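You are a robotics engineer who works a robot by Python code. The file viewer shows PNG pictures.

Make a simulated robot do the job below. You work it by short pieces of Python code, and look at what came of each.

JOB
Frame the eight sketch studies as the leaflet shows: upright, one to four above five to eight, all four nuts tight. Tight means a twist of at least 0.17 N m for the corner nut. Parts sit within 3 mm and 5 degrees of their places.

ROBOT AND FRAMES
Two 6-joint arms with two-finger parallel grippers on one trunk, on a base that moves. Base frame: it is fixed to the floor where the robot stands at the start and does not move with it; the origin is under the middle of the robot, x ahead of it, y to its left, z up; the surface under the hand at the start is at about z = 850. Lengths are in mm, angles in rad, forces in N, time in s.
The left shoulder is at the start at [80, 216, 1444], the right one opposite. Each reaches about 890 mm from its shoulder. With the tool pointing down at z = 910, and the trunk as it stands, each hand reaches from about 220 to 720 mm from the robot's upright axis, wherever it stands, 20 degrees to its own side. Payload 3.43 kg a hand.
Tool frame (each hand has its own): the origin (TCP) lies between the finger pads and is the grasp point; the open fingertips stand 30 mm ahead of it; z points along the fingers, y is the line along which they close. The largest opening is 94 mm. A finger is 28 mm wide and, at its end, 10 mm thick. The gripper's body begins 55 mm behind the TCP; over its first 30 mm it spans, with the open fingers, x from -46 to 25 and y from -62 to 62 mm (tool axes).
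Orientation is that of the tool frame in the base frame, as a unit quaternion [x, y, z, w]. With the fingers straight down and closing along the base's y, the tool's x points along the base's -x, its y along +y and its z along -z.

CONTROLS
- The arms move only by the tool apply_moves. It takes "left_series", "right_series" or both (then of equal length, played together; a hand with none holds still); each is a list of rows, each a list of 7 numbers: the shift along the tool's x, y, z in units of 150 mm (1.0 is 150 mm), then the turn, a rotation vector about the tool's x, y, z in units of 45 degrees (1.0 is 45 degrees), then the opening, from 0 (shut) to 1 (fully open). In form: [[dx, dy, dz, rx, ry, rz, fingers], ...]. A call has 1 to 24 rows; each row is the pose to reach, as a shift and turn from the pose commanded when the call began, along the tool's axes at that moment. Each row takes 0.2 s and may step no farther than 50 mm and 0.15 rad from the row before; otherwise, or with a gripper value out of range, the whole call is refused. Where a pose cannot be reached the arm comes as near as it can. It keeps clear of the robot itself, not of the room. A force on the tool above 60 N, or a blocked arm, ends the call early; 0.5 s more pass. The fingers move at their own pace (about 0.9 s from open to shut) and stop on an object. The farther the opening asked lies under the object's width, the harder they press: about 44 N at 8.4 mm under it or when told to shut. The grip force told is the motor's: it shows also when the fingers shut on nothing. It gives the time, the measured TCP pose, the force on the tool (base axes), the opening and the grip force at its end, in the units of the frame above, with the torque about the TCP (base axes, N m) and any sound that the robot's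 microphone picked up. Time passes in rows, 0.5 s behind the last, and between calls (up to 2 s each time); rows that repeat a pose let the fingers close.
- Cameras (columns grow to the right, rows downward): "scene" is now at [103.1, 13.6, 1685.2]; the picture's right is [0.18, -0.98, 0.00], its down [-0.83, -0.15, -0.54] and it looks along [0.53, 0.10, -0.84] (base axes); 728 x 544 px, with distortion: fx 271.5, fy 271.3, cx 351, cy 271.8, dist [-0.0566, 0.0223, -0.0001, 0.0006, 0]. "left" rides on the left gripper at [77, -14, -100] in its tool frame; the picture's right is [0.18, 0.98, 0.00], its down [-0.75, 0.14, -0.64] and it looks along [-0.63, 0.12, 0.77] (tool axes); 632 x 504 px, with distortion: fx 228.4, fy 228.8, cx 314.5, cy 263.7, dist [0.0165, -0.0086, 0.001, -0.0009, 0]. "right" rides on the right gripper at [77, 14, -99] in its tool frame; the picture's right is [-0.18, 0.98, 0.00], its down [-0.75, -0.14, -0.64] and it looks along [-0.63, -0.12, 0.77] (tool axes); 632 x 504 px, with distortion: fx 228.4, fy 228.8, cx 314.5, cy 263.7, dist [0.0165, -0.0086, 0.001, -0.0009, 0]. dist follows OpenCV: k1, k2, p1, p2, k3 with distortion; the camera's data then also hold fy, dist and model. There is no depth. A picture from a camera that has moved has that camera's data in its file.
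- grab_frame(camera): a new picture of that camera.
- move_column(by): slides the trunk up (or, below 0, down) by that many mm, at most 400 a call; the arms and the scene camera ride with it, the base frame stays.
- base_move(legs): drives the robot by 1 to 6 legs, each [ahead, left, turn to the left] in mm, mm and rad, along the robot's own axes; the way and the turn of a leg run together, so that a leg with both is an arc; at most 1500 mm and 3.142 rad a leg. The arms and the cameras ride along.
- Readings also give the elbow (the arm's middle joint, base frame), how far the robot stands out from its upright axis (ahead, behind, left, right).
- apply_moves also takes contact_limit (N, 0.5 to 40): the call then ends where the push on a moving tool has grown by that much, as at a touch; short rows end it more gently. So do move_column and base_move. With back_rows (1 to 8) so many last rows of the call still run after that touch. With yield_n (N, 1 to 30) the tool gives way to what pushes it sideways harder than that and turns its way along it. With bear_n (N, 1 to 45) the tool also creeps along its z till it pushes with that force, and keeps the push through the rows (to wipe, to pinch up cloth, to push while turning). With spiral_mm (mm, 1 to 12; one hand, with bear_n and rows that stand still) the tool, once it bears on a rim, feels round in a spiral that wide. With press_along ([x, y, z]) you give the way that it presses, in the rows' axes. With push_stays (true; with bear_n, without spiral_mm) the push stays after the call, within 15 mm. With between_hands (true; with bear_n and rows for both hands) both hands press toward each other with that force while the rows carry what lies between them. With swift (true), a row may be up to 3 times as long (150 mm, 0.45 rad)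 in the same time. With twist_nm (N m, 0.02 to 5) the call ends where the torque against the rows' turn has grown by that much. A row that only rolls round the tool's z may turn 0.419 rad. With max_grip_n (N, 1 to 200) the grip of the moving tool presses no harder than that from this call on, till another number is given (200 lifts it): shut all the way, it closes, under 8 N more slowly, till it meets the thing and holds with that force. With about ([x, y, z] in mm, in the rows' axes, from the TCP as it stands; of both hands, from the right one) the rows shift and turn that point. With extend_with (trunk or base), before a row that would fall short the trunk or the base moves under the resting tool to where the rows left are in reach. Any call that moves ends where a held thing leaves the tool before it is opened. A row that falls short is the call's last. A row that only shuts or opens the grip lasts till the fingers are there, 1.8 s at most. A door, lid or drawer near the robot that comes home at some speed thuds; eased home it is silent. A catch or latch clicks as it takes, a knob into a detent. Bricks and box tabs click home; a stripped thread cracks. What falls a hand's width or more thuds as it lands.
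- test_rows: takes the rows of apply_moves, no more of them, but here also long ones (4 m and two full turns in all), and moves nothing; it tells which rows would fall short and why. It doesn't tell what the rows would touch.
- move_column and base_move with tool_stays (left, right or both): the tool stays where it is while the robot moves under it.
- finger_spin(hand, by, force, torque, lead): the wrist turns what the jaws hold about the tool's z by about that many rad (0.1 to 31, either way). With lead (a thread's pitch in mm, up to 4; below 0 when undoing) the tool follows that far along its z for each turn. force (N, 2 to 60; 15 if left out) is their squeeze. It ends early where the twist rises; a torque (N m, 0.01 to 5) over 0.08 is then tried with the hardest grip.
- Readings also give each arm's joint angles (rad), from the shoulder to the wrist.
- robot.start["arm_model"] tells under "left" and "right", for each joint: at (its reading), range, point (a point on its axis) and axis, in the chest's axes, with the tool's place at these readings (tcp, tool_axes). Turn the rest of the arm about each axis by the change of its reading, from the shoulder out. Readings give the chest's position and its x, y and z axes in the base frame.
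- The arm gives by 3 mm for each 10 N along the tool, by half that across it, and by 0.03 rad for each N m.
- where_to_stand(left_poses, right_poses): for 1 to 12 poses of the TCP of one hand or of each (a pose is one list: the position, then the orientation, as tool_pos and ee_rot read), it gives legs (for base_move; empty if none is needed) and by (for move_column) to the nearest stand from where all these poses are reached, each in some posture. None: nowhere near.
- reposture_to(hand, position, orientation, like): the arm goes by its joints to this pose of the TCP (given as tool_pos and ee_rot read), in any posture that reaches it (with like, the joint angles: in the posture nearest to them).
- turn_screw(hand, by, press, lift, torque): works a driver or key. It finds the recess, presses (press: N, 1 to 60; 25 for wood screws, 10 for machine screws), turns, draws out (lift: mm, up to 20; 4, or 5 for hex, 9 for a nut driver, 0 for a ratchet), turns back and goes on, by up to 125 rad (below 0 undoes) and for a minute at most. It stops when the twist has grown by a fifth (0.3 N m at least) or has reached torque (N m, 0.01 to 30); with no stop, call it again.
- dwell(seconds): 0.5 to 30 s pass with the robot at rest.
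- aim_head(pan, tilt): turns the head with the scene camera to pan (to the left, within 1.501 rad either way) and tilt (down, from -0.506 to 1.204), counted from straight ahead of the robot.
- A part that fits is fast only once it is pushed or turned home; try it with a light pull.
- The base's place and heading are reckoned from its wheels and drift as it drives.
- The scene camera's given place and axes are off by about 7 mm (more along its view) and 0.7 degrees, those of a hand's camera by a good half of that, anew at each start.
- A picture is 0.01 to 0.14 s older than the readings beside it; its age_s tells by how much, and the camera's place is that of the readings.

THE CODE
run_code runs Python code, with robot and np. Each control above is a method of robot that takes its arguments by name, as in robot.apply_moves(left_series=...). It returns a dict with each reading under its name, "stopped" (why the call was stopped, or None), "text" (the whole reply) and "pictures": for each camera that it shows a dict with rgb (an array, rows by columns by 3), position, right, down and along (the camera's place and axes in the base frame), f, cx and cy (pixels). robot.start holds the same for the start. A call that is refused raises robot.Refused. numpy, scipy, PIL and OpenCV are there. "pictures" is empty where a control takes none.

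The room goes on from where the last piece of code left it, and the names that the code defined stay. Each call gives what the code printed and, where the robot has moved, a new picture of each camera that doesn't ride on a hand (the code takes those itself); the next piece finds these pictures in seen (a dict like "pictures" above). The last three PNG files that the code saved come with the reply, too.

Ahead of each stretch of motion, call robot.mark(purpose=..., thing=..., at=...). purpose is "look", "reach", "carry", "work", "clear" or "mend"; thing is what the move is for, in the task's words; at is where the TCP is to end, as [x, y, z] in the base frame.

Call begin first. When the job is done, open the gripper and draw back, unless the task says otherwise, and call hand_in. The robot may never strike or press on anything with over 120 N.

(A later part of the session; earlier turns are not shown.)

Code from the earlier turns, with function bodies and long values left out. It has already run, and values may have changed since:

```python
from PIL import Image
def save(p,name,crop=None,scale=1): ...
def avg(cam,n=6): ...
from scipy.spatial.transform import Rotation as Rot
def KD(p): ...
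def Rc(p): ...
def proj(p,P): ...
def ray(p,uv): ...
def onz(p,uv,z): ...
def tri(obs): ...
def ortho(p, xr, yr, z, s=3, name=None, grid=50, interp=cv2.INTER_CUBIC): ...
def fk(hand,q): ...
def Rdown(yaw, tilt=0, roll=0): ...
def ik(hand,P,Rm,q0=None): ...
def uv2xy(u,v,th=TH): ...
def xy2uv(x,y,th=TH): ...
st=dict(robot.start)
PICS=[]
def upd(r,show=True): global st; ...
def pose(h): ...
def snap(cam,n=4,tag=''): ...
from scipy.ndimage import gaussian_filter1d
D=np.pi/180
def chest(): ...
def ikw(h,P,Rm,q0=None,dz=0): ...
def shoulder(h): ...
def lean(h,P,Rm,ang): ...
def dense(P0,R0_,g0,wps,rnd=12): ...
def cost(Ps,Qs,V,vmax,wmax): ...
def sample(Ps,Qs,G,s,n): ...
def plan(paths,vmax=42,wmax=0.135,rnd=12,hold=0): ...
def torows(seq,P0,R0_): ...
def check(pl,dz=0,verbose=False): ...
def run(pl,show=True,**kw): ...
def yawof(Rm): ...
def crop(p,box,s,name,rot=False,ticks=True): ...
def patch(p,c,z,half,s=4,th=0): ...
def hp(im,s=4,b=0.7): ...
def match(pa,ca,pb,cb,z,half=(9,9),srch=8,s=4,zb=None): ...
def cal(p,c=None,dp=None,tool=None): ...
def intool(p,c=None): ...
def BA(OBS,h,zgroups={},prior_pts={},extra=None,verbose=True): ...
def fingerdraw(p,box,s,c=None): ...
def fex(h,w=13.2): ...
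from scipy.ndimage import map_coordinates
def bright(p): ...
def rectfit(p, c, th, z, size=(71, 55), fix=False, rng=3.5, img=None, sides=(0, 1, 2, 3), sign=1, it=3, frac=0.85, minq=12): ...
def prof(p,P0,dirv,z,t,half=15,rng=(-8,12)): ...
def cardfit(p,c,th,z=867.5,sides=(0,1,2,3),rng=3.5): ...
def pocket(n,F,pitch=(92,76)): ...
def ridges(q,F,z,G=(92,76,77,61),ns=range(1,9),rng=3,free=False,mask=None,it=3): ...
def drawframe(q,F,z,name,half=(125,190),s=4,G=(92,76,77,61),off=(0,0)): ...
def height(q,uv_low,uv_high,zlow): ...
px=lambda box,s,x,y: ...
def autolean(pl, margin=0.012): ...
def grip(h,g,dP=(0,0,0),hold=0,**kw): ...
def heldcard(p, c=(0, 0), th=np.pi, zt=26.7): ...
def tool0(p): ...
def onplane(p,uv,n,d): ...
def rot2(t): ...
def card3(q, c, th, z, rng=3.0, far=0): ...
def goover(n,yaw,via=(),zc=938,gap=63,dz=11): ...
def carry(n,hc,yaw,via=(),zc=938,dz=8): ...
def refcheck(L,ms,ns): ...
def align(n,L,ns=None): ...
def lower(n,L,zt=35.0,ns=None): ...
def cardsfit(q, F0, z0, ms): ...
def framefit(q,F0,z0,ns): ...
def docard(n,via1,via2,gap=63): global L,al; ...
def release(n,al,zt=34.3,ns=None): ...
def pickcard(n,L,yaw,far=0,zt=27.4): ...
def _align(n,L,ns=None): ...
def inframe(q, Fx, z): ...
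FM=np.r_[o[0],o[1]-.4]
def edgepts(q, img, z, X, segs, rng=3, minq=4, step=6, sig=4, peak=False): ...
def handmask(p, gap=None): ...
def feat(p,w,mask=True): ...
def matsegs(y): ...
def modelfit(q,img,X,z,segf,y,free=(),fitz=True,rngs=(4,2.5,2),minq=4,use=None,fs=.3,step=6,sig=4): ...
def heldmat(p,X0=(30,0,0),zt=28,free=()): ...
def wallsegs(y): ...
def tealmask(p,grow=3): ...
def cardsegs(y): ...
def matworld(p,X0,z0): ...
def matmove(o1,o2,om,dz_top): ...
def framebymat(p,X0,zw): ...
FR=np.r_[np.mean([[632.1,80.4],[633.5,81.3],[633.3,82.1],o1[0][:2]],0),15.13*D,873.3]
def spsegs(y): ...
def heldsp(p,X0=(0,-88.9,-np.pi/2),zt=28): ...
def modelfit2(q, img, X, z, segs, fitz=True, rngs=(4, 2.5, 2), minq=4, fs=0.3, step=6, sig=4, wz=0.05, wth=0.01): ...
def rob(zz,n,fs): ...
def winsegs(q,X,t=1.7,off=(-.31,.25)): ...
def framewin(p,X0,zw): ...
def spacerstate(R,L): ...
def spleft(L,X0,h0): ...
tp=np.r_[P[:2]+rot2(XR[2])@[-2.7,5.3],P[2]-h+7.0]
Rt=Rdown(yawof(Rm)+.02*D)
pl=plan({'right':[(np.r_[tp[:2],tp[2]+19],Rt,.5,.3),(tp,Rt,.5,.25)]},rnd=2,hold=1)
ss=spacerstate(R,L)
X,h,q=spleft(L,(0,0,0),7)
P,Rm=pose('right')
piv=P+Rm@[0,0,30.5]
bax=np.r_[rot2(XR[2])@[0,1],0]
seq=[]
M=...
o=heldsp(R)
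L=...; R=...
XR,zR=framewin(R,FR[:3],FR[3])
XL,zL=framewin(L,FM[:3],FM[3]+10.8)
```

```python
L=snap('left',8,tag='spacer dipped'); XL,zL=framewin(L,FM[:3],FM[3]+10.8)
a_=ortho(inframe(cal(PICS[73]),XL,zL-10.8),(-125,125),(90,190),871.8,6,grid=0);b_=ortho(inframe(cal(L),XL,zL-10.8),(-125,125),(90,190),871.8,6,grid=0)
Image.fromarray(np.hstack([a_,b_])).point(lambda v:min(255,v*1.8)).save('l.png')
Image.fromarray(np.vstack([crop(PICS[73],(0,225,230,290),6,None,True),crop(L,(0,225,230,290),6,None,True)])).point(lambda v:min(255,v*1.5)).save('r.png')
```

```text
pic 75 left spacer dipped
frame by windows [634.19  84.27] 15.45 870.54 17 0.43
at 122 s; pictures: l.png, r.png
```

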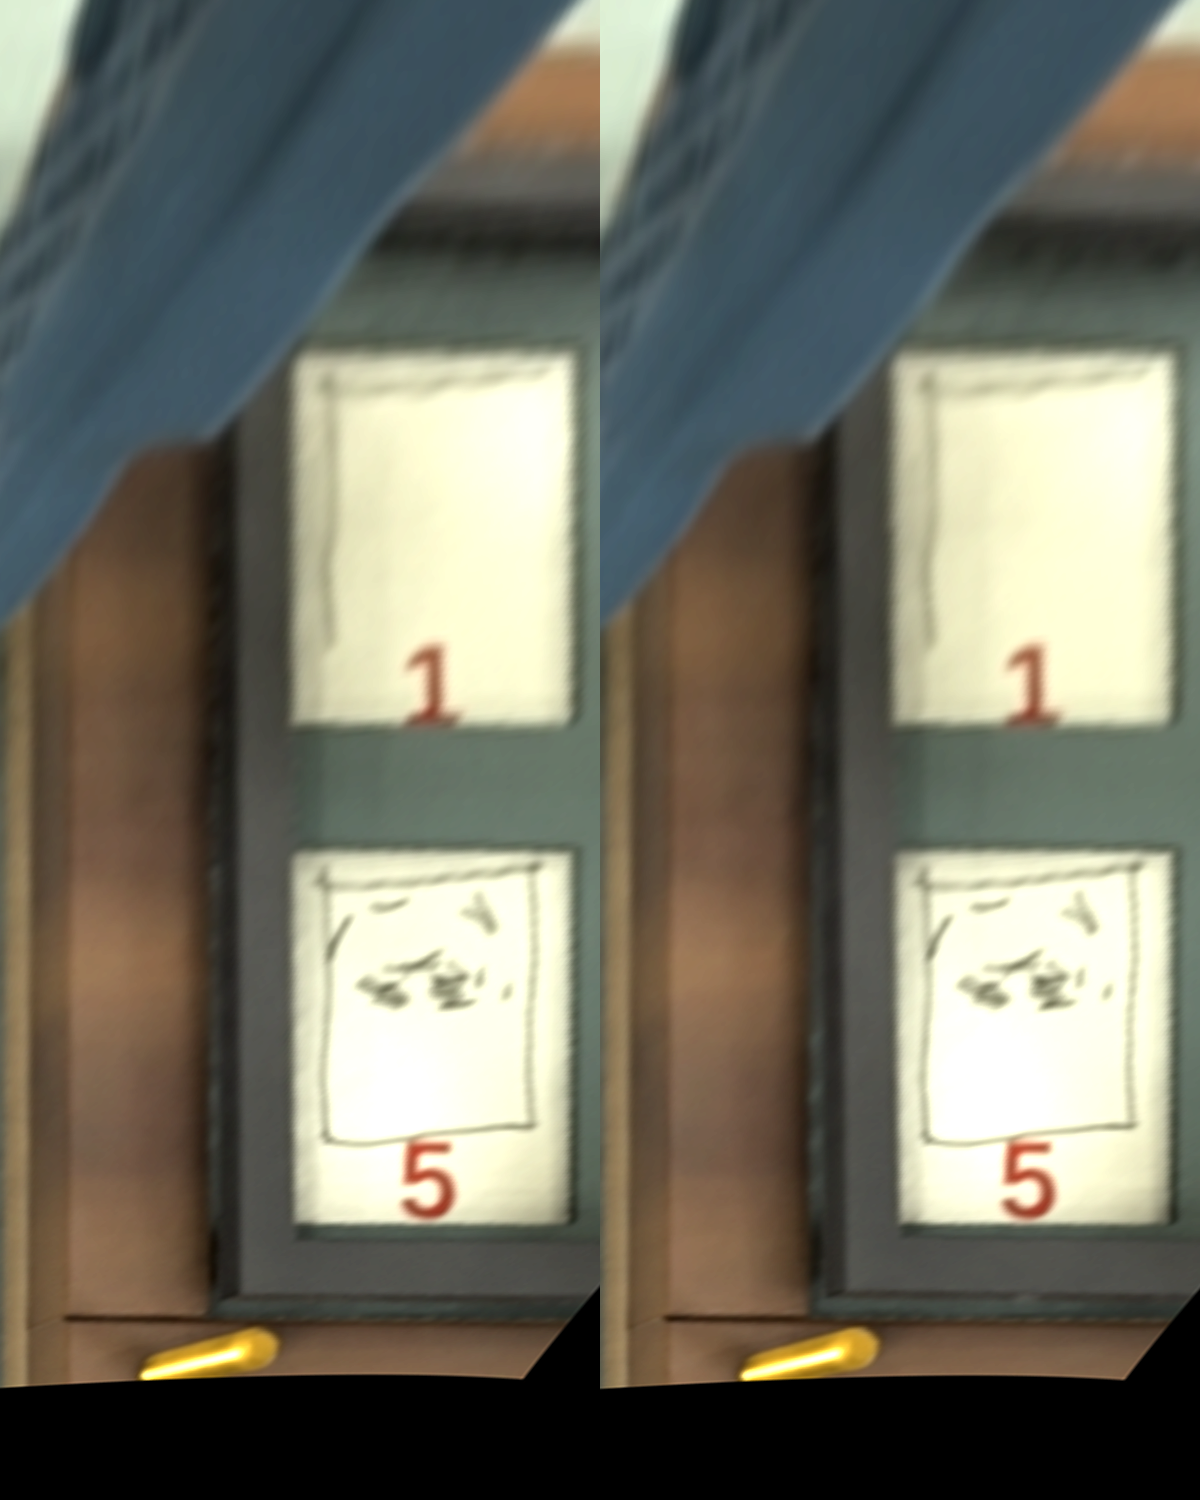

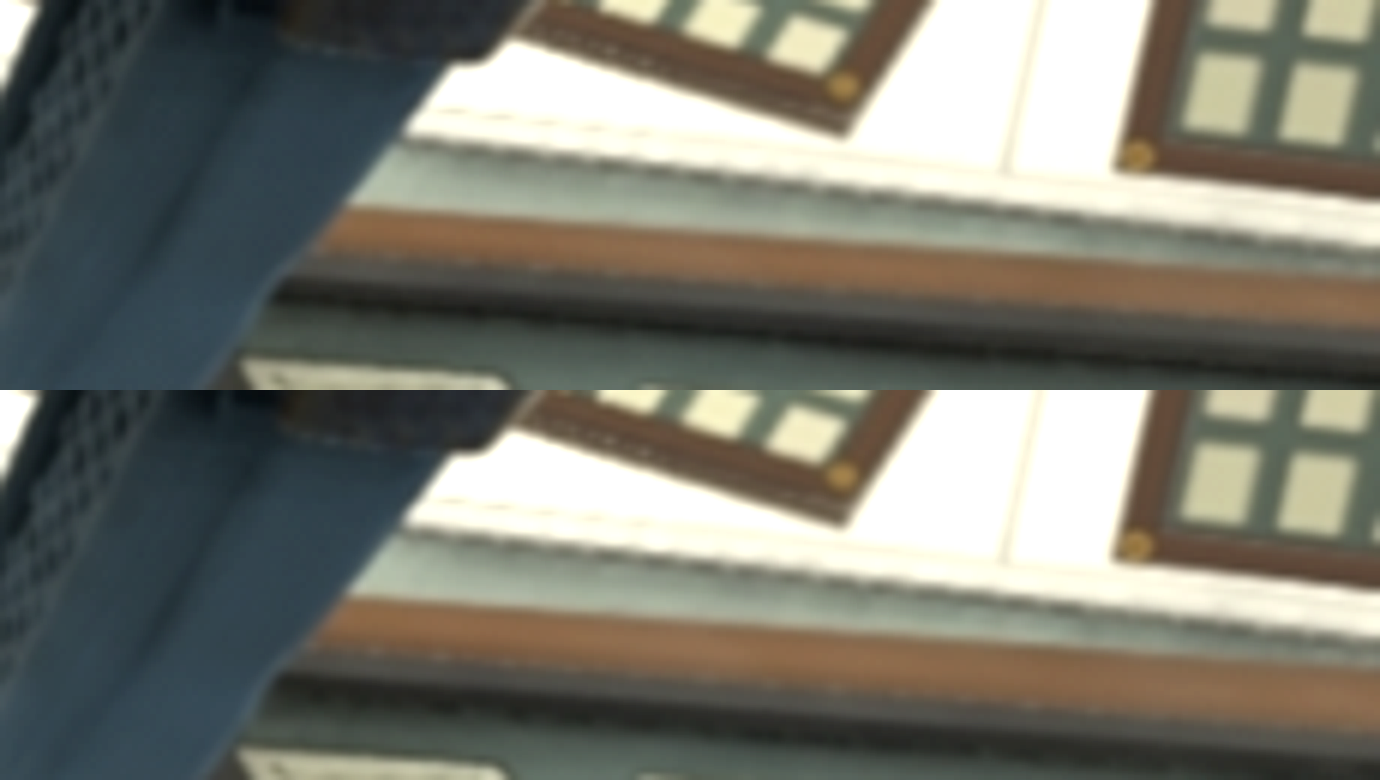

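```python
grip('right',17)
R=snap('right',6,tag='spacer released'); L=snap('left',6,tag='spacer released')
XR,zR=framewin(R,FR[:3],FR[3]); XL,zL=framewin(L,FM[:3],FM[3]+10.8)
Image.fromarray(np.hstack([ortho(inframe(cal(L),XL,zL-10.8),(-125,125),(60,190),869,5,grid=0),ortho(inframe(cal(R),XR,zR-10.8),(-125,125),(-110,100),869,5,grid=0)])).point(lambda v:min(255,v*1.6)).save('l.png')
```

```text
left [537.4 342.5 967.3] [-0.082  0.988  0.016  0.131] F [0.3, 0.7, 0.5] T [0.0, 0.01, -0.02] gap 93.8 grip 0.1
right [544.6  64.1 909.7] [ 0.796 -0.605 -0.011  0.011] F [-0.2, 0.7, -0.5] T [-0.03, -0.01, -0.01] gap 16.8 grip 0.0
t 122.9 stopped None base [200.3, -122.0, 0.147] chest z 1375.5
pic 76 right spacer released
pic 77 left spacer released
frame by windows [631.13  81.54] 15.16 874.33 22 0.23
frame by windows [633.69  84.96] 15.13 870.69 17 0.39
at 123 s; pictures: scene, l.png
```

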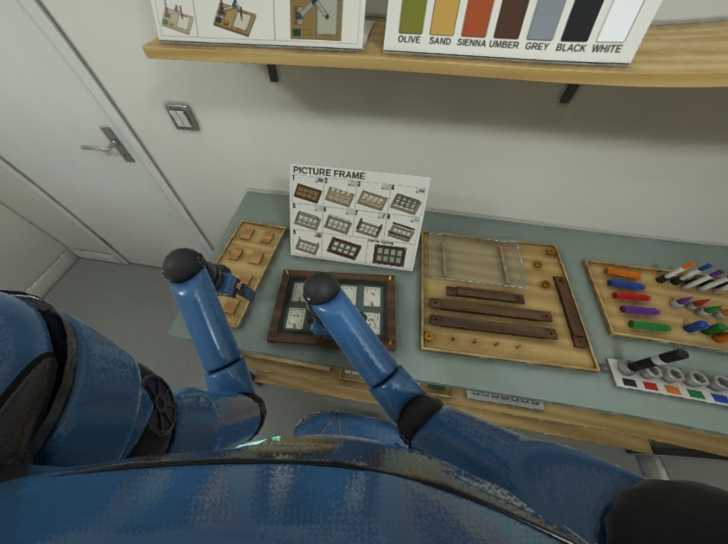

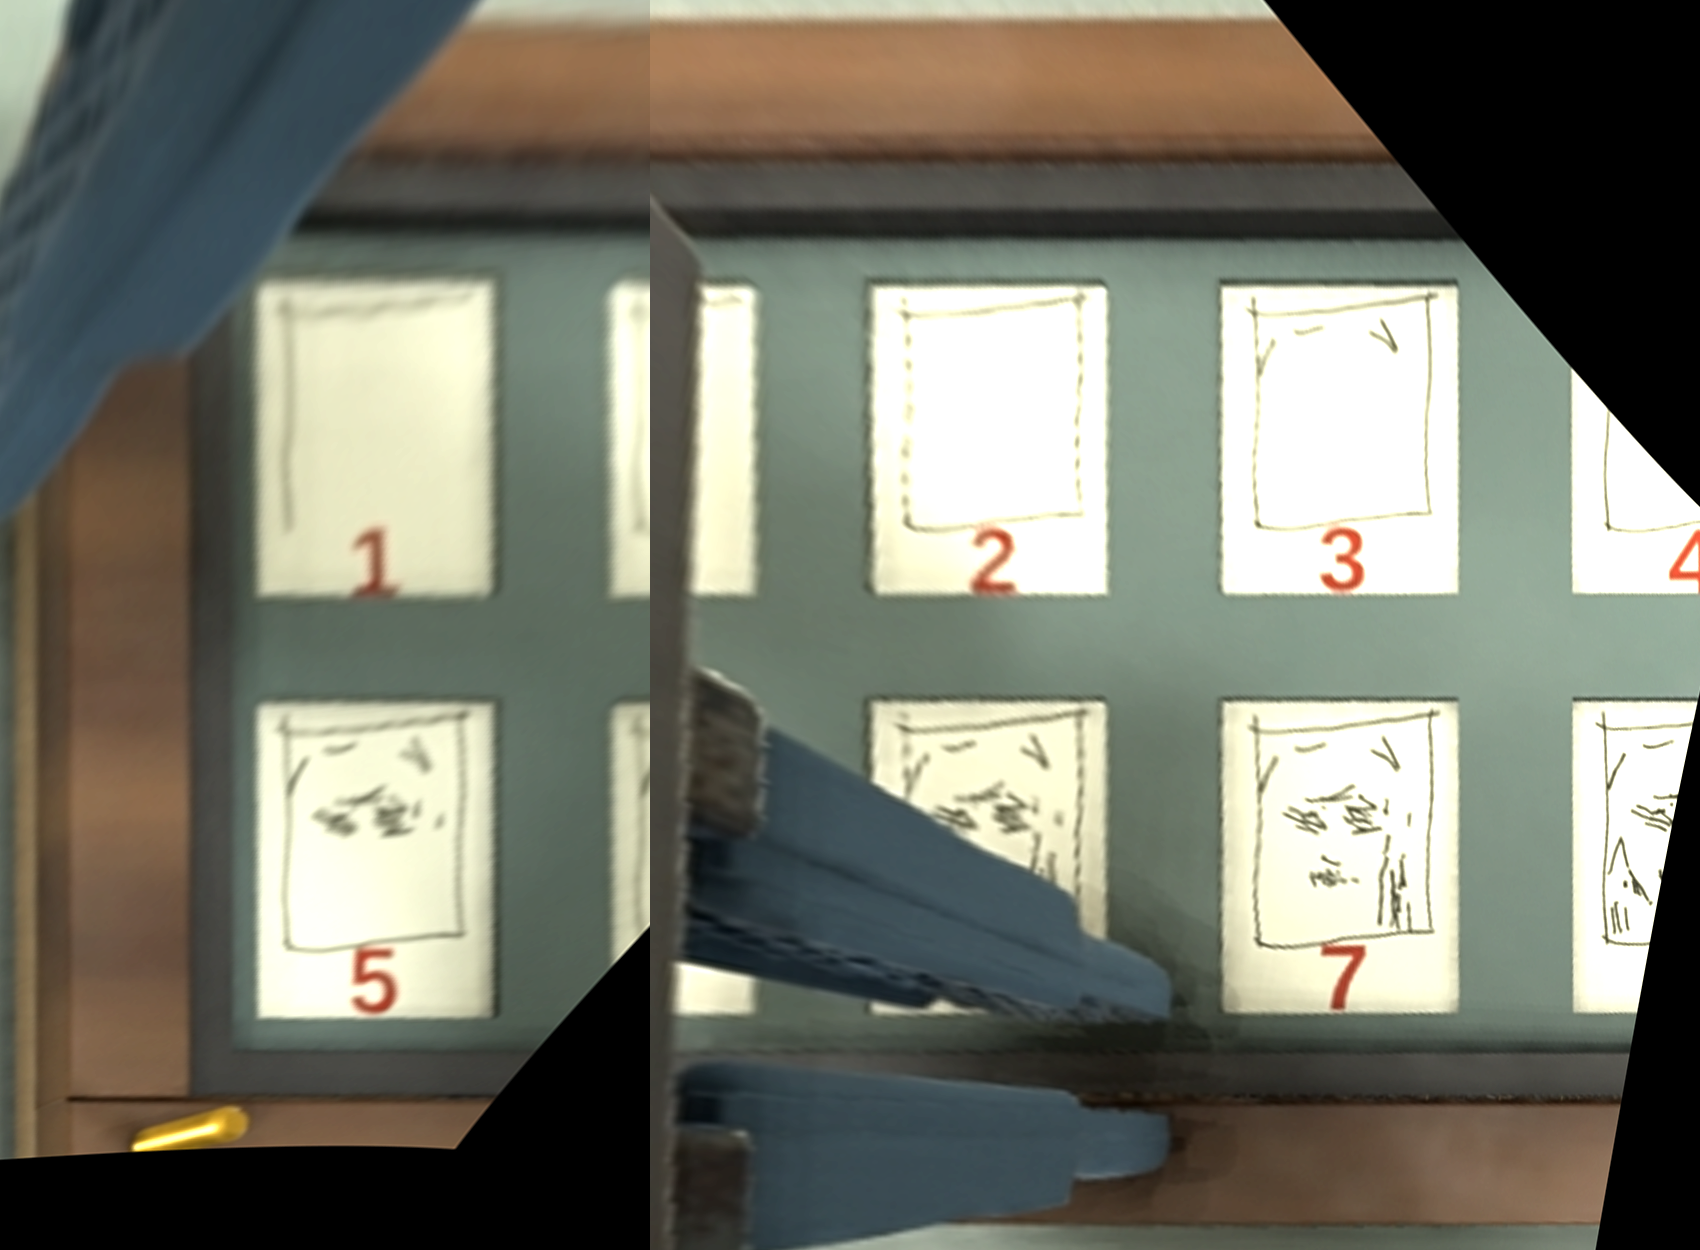

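```python
ROLL={'left':-5.5*D,'right':5.5*D}; SGN={'left':1,'right':-1}
def padpose(h,c,th,ztop,out=0,tilt=0,zt=30.3,t=3.):
    # TCP pose that puts the outer finger's pad on the pane's short edge
    Rm=Rdown(th,tilt,ROLL[h]); pt=np.r_[np.array(c)+rot2(th)@[0,SGN[h]*(153.45+out)],ztop-t]
    return pt-Rm@[0,SGN[h]*47,zt],Rm
vb=xy2uv(*st['robot x, y, heading'][:2]); print(vb)
c0=uv2xy(690,vb[1])
PL=padpose('left',c0,10*D,915,6,4*D);PR=padpose('right',c0,10*D,915,6,4*D); print(PL[0],PR[0])
P,Rm=pose('right')
pl=autolean(plan({'right':[((P[0],P[1],940),Rm,17,.7),((660,-90,950),Rdown(50*D),94),(PR[0],PR[1],94)],
                  'left':[((560,300,965),Rdown(9.5*D,13*D),94,.3),((640,160,955),Rdown(10*D,7*D,-3*D)),(PL[0],PL[1],94)]}))
for a_,b_ in zip(pl['left'],pl['right']): print(a_[0].round(),b_[0].round(),round(np.linalg.norm(a_[0]-b_[0])))
check(pl)
print(robot.test_rows(**{h+'_series':torows(s,*pose(h)) for h,s in pl.items()})['text'])
```

```text
[ 177.5408122  -153.24278125]
[683.34915244  75.56744229 946.58081236] [ 723.4863676  -152.06201635  946.58081236]
right lean deg [0.8 2.3 3.  3.6 4.1 4.5 4.7 4.9 4.8 3.9 2.7 1.5 0.2 0.  0. ]
left lean deg [0.  0.  0.  0.  0.  0.  0.  0.  0.1 0.5 0.6 0.4 0.  0.  0. ]
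[539. 339. 967.] [545.  64. 923.] 279
[543. 332. 967.] [554.  52. 941.] 282
[547. 324. 966.] [569.  31. 942.] 294
[552. 316. 966.] [584.  11. 943.] 308
[556. 308. 965.] [600.  -9. 945.] 321
[561. 299. 965.] [615. -30. 946.] 333
[576. 272. 963.] [630. -50. 947.] 327
[592. 245. 961.] [646. -71. 949.] 320
[607. 218. 959.] [660. -90. 950.] 313
[622. 191. 957.] [ 672. -102.  949.] 298
[638. 164. 955.] [ 684. -113.  949.] 282
[652. 137. 953.] [ 696. -125.  948.] 265
[666. 109. 950.] [ 707. -136.  947.] 249
[677.  87. 948.] [ 718. -147.  947.] 237
[683.  76. 947.] [ 723. -152.  947.] 231
right 15 rows; max ik err 0.0 at 14 qmin [-0.86  0.2   0.    1.65  0.   -2.01 -0.82] qmax [-0.2   0.31  0.    1.89  0.09 -1.97  0.21] maxstep 0.09
left 15 rows; max ik err 0.0 at 7 qmin [-0.18  0.03  0.    1.82  0.06 -2.   -0.51] qmax [ 0.6   0.24  0.    2.15  0.15 -1.95  0.24] maxstep 0.09
every row is in reach
at 123 s; pictures: scene
```

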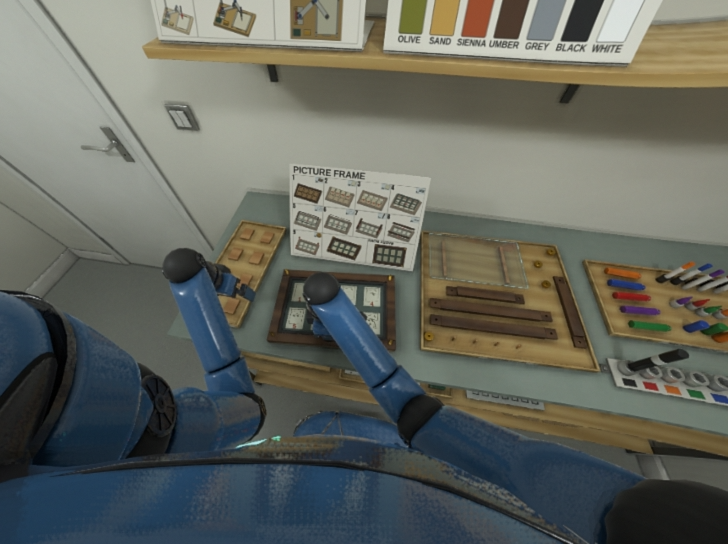

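```python
robot.mark(purpose='reach',thing='pane',at=[*uv2xy(690,-456),947])
run(pl)
R=snap('right',6,tag='spacer check');L=snap('left',6,tag='spacer check')
XR,zR=framewin(R,FR[:3],FR[3]); XL,zL=framewin(L,FM[:3],FM[3]+10.8)
Image.fromarray(np.vstack([ortho(inframe(cal(L),XL,zL-10.8),(-50,125),(-190,190),868.5,4,grid=0),ortho(inframe(cal(R),XR,zR-10.8),(-50,125),(-190,190),868.5,4,grid=0)])).point(lambda v:min(255,v*1.5)).save('s.png')
r=upd(robot.base_move(legs=[[4,-303,0]])); STAND=3
R=snap('right',6,tag='before pane');L=snap('left',6,tag='before pane');S=snap('scene',8)
Image.fromarray(R['rgb']).rotate(180).resize((632*2,504*2),Image.BICUBIC).save('r.png')
Image.fromarray(L['rgb']).rotate(180).resize((632*2,504*2),Image.BICUBIC).save('l.png')
```

```text
left [681.  73. 949.] [-0.087  0.994 -0.045  0.038] F [-0.6, 0.3, -0.3] T [-0.02, 0.02, 0.0] gap 93.8 grip 0.0
right [ 722.6 -154.9  946.9] [-0.086  0.995  0.049  0.029] F [0.6, 0.3, 0.4] T [-0.05, 0.05, -0.02] gap 93.9 grip 0.0
t 126.4 stopped None base [200.3, -122.1, 0.147] chest z 1375.5
pic 78 right spacer check
pic 79 left spacer check
frame by windows [633.25  77.81] 15.06 875.9 13 0.15
frame by windows [634.4   81.91] 15.11 873.07 28 0.23
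left [ 732.  -220.7  950.4] [-0.092  0.994 -0.043  0.04 ] F [0.7, -0.3, -0.2] T [0.03, -0.02, 0.0] gap 93.8 grip 0.0
right [ 774.9 -447.9  946.4] [-0.091  0.994  0.052  0.03 ] F [-0.2, 0.3, 0.5] T [0.0, -0.02, 0.02] gap 93.9 grip 0.1
t 128.4 stopped None base [251.2, -420.1, 0.152] chest z 1374.8
pic 80 right before pane
pic 81 left before pane
pic 82 scene
at 128 s; pictures: scene, s.png, r.png, l.png
```

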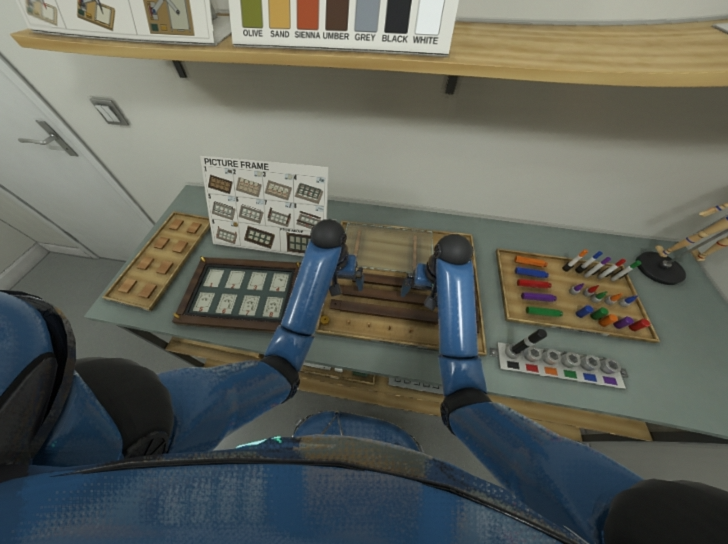

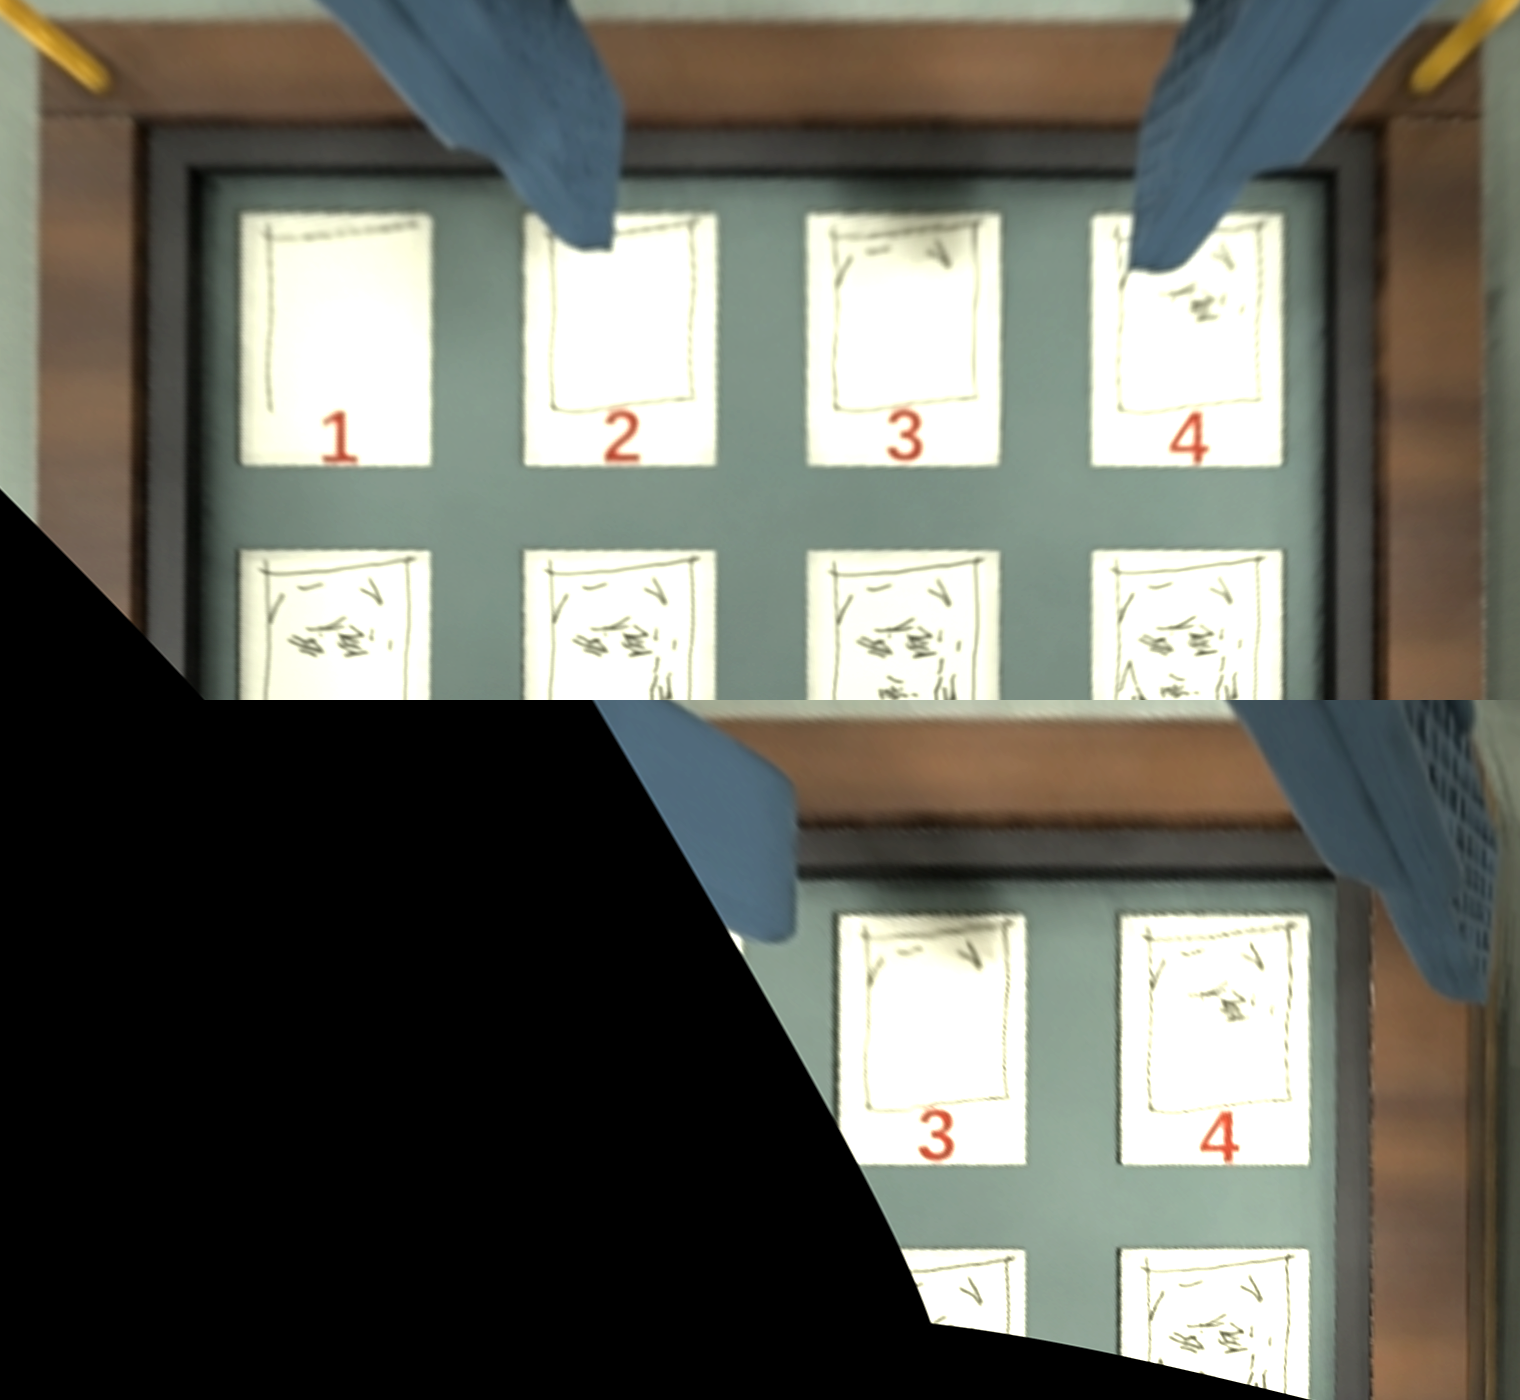

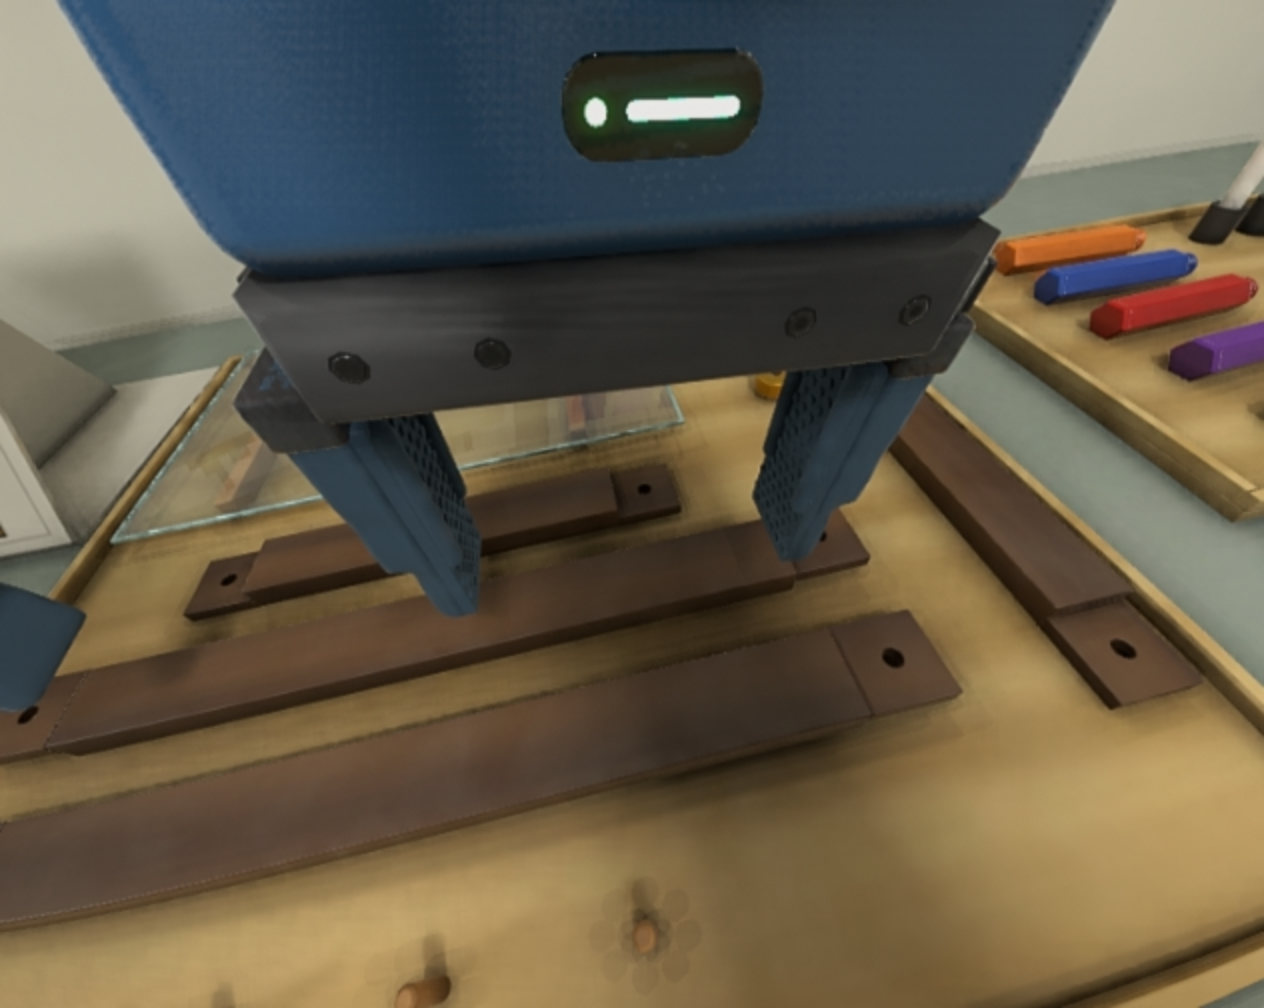

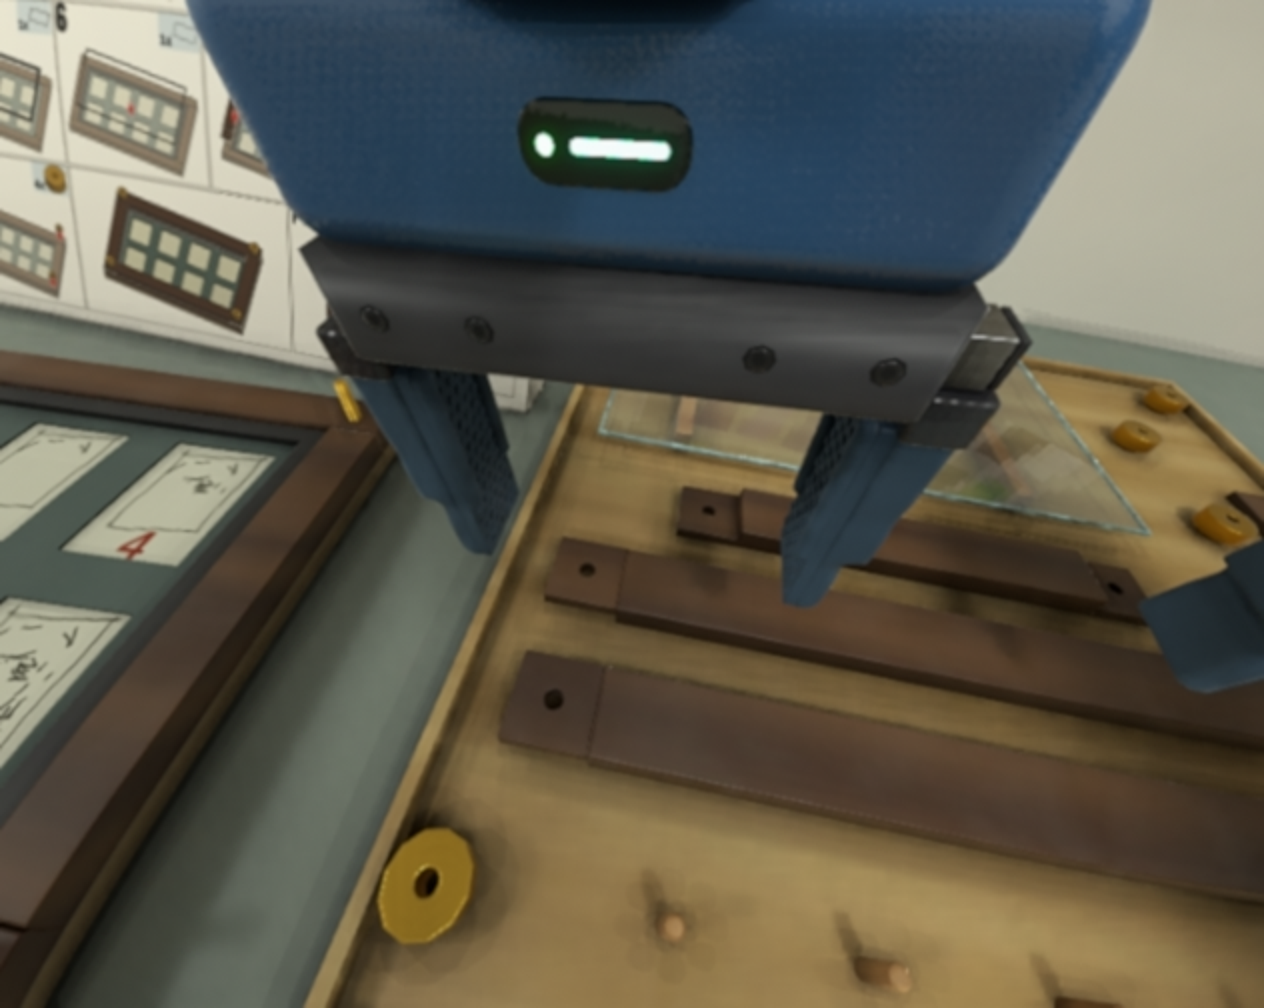

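```python
def linepts(q,img,z,X,seg,rng=4,minq=6,step=5):
    M=rot2(X[2]);p0,p1,n=map(lambda v:np.array(v,float),seg[:3]); ln=np.linalg.norm(p1-p0); t=(p1-p0)/ln; d=np.arange(-rng-3,rng+3.01,.1); out=[]
    for s in np.arange(step/2,ln,step):
        Q=p0+t*s+n*d[:,None]; v=0
        for o in (-2,-1,0,1,2):
            uv=proj(q,np.c_[X[:2]+(Q+t*o)@M.T,np.full(len(d),z)]); v=v+map_coordinates(img,[uv[:,1],uv[:,0]],order=1,cval=np.nan)/5
        if np.isnan(v).any(): continue
        g=gaussian_filter1d(v,5,mode='nearest')-gaussian_filter1d(v,30,mode='nearest'); j=np.where(abs(d)<=rng,g,-99).argmax()
        if g[j]>minq and abs(d[j])<rng-.2:
            w=np.clip(g-.5*g[j],0,None)*(abs(d-d[j])<3); out.append((0,X[:2]+M@(p0+t*s+n*(w@d)/w.sum()),g[j]))
    return out
PANE=[((-93.5,-150),(-93.5,150),(-1,0),0),((93.5,-150),(93.5,150),(1,0),0),((-90,153.45),(90,153.45),(0,1),0),((-90,-153.45),(90,-153.45),(0,-1),0)]
def panefit(p,X0,z0,fitz=True,rngs=(7,4,3),q=None,minq=4,use=(0,1,2,3),wz=.05):
    global edgepts
    keep=edgepts; edgepts=lambda q,im,z,X,sg,rng,minq,step,sig: linepts(q,im,z,X,sg[0],rng,minq,step)
    try: o=modelfit2(cal(p) if q is None else q,feat(p,(-.6,.3,.7)),X0,z0,[PANE[k] for k in use],fitz=fitz,rngs=rngs,minq=minq,step=5,wz=wz)
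    finally: edgepts=keep
    print(p['cam'],'pane',o[0][:2].round(2),round(o[0][2]/D,2),round(o[1],2),o[2],round(o[3],2)); return o
oL=panefit(L,(948,-306,11*D),869.5);oR=panefit(R,(948,-306,11*D),871)
Image.fromarray(np.hstack([ortho(cal(p),(560,1080),(-660,-80),868,1.6) for p in (L,R)])).save('l.png')
c=(oL[0]+oR[0])/2
for dz in (0,-30,-45):
    for zt_ in (871,905):
        print(dz,zt_,[ (lambda o:(o[0].round(2),round(o[1],1)))(ikw(h,*padpose(h,c[:2],c[2],zt_,5),dz=dz)) for h in ('left','right')])
```

```text
left pane [ 947.22 -302.16] 11.58 870.1 {2: (7, -0.04), 3: (28, 0.01)} 0.24
right pane [ 952.74 -300.3 ] 11.12 872.24 {0: (42, 0.04), 2: (22, -0.01), 3: (4, -0.0)} 0.13
0 871 [(array([-0.12,  1.03,  0.  ,  0.28,  0.1 , -1.3 ,  0.13]), np.float64(0.0)), (array([-0.14,  1.07,  0.  ,  0.22,  0.1 , -1.25,  0.07]), np.float64(7.4))]
0 905 [(array([-0.12,  0.93,  0.  ,  0.61,  0.1 , -1.52,  0.15]), np.float64(0.0)), (array([-0.14,  1.04,  0.  ,  0.38,  0.09, -1.41,  0.09]), np.float64(0.0))]
-30 871 [(array([-0.12,  0.93,  0.  ,  0.59,  0.1 , -1.51,  0.15]), np.float64(0.0)), (array([-0.14,  1.07,  0.  ,  0.32,  0.09, -1.38,  0.08]), np.float64(0.0))]
-30 905 [(array([-0.12,  0.91,  0.  ,  0.74,  0.1 , -1.63,  0.16]), np.float64(0.0)), (array([-0.14,  0.99,  0.  ,  0.59,  0.09, -1.57,  0.1 ]), np.float64(0.0))]
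-45 871 [(array([-0.12,  0.92,  0.  ,  0.66,  0.1 , -1.57,  0.16]), np.float64(0.0)), (array([-0.14,  1.01,  0.  ,  0.48,  0.09, -1.48,  0.09]), np.float64(0.0))]
-45 905 [(array([-0.12,  0.91,  0.  ,  0.79,  0.1 , -1.68,  0.17]), np.float64(0.0)), (array([-0.14,  0.98,  0.  ,  0.66,  0.09, -1.62,  0.11]), np.float64(0.0))]
at 128 s; pictures: l.png
```

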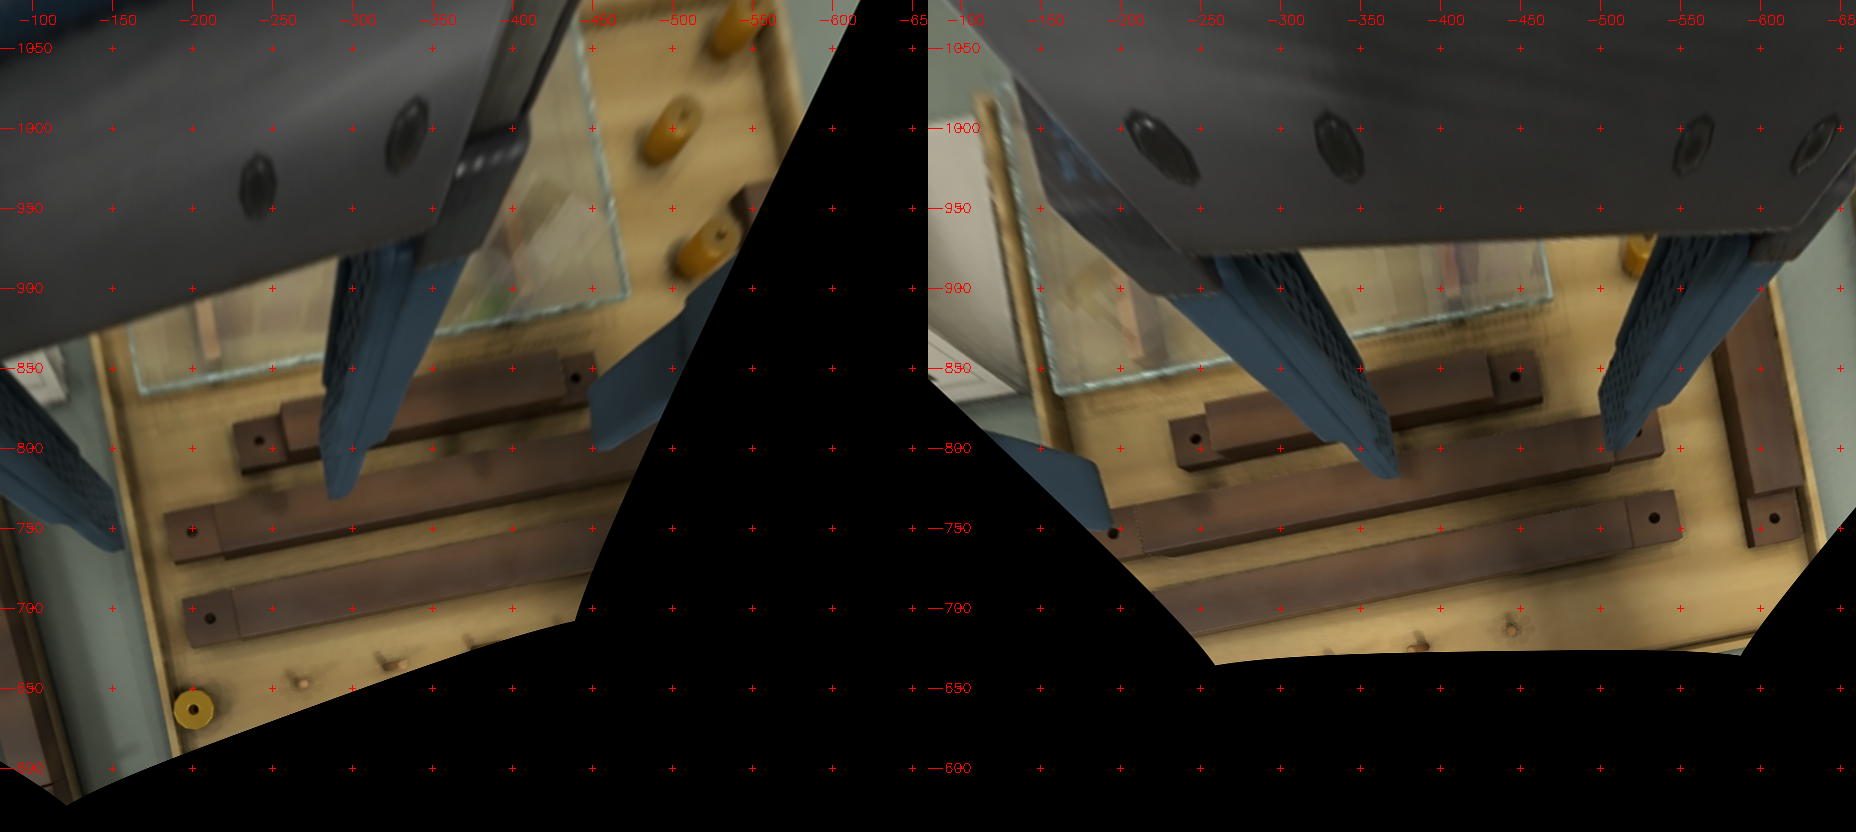

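```python
oL=panefit(L,(954,-301,11.2*D),870)
c=(oL[0]+oR[0])/2; PC=c.copy()
PL=padpose('left',c[:2]-rot2(c[2])@[3,0],c[2],909,6);PR=padpose('right',c[:2]-rot2(c[2])@[3,0],c[2],909,6); print(PL[0],PR[0])
pl=autolean(plan({'left':[(PL[0],PL[1],94,.7)],'right':[(PR[0],PR[1],94,.7)]}))
if check(pl):
    robot.mark(purpose='reach',thing='pane',at=[c[0],c[1],900]); run(pl)
    R=snap('right',6,tag='over pane');L=snap('left',6,tag='over pane')
    oL=panefit(L,c,870);oR=panefit(R,c,872)
    Image.fromarray(R['rgb']).rotate(180).resize((632*2,504*2),Image.BICUBIC).save('r.png')
    Image.fromarray(L['rgb']).rotate(180).resize((632*2,504*2),Image.BICUBIC).save('l.png')
```

```text
left pane [ 954.93 -300.9 ] 11.32 870.06 {0: (40, -0.02), 2: (6, -0.04), 3: (26, -0.05)} 0.18
[ 928.4056369  -187.82199586  940.66525518] [ 973.38233464 -414.54487327  940.66525518]
left 8 rows; max ik err 0.0 at 2 qmin [-0.17  0.28  0.    0.62  0.09 -1.97  0.15] qmax [-0.12  0.93  0.    1.78  0.1  -1.53  0.24] maxstep 0.24
right 8 rows; max ik err 0.0 at 2 qmin [-0.2   0.3   0.    0.41  0.09 -1.96  0.09] qmax [-0.14  1.04  0.    1.74  0.09 -1.44  0.21] maxstep 0.28
left [ 926.2 -182.4  938.6] [-0.096  0.994 -0.05   0.004] F [0.6, -0.2, 0.9] T [-0.01, -0.01, -0.01] gap 93.8 grip 0.1
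right [ 974.4 -412.1  940.1] [-0.099  0.994  0.045 -0.006] F [0.0, -0.5, -0.2] T [0.02, -0.01, 0.02] gap 93.9 grip 0.1
t 130.5 stopped None base [251.2, -420.1, 0.152] chest z 1375.2
pic 83 right over pane
pic 84 left over pane
left pane [ 952.13 -299.76] 11.07 869.42 {0: (25, -0.03), 1: (43, -0.03), 2: (36, 0.02), 3: (4, 0.14)} 0.08
right pane [ 953.4  -299.97] 11.16 870.42 {0: (18, -0.07), 1: (41, -0.09), 2: (6, 0.59), 3: (36, 0.04)} 0.09
at 130 s; pictures: scene, r.png, l.png
```

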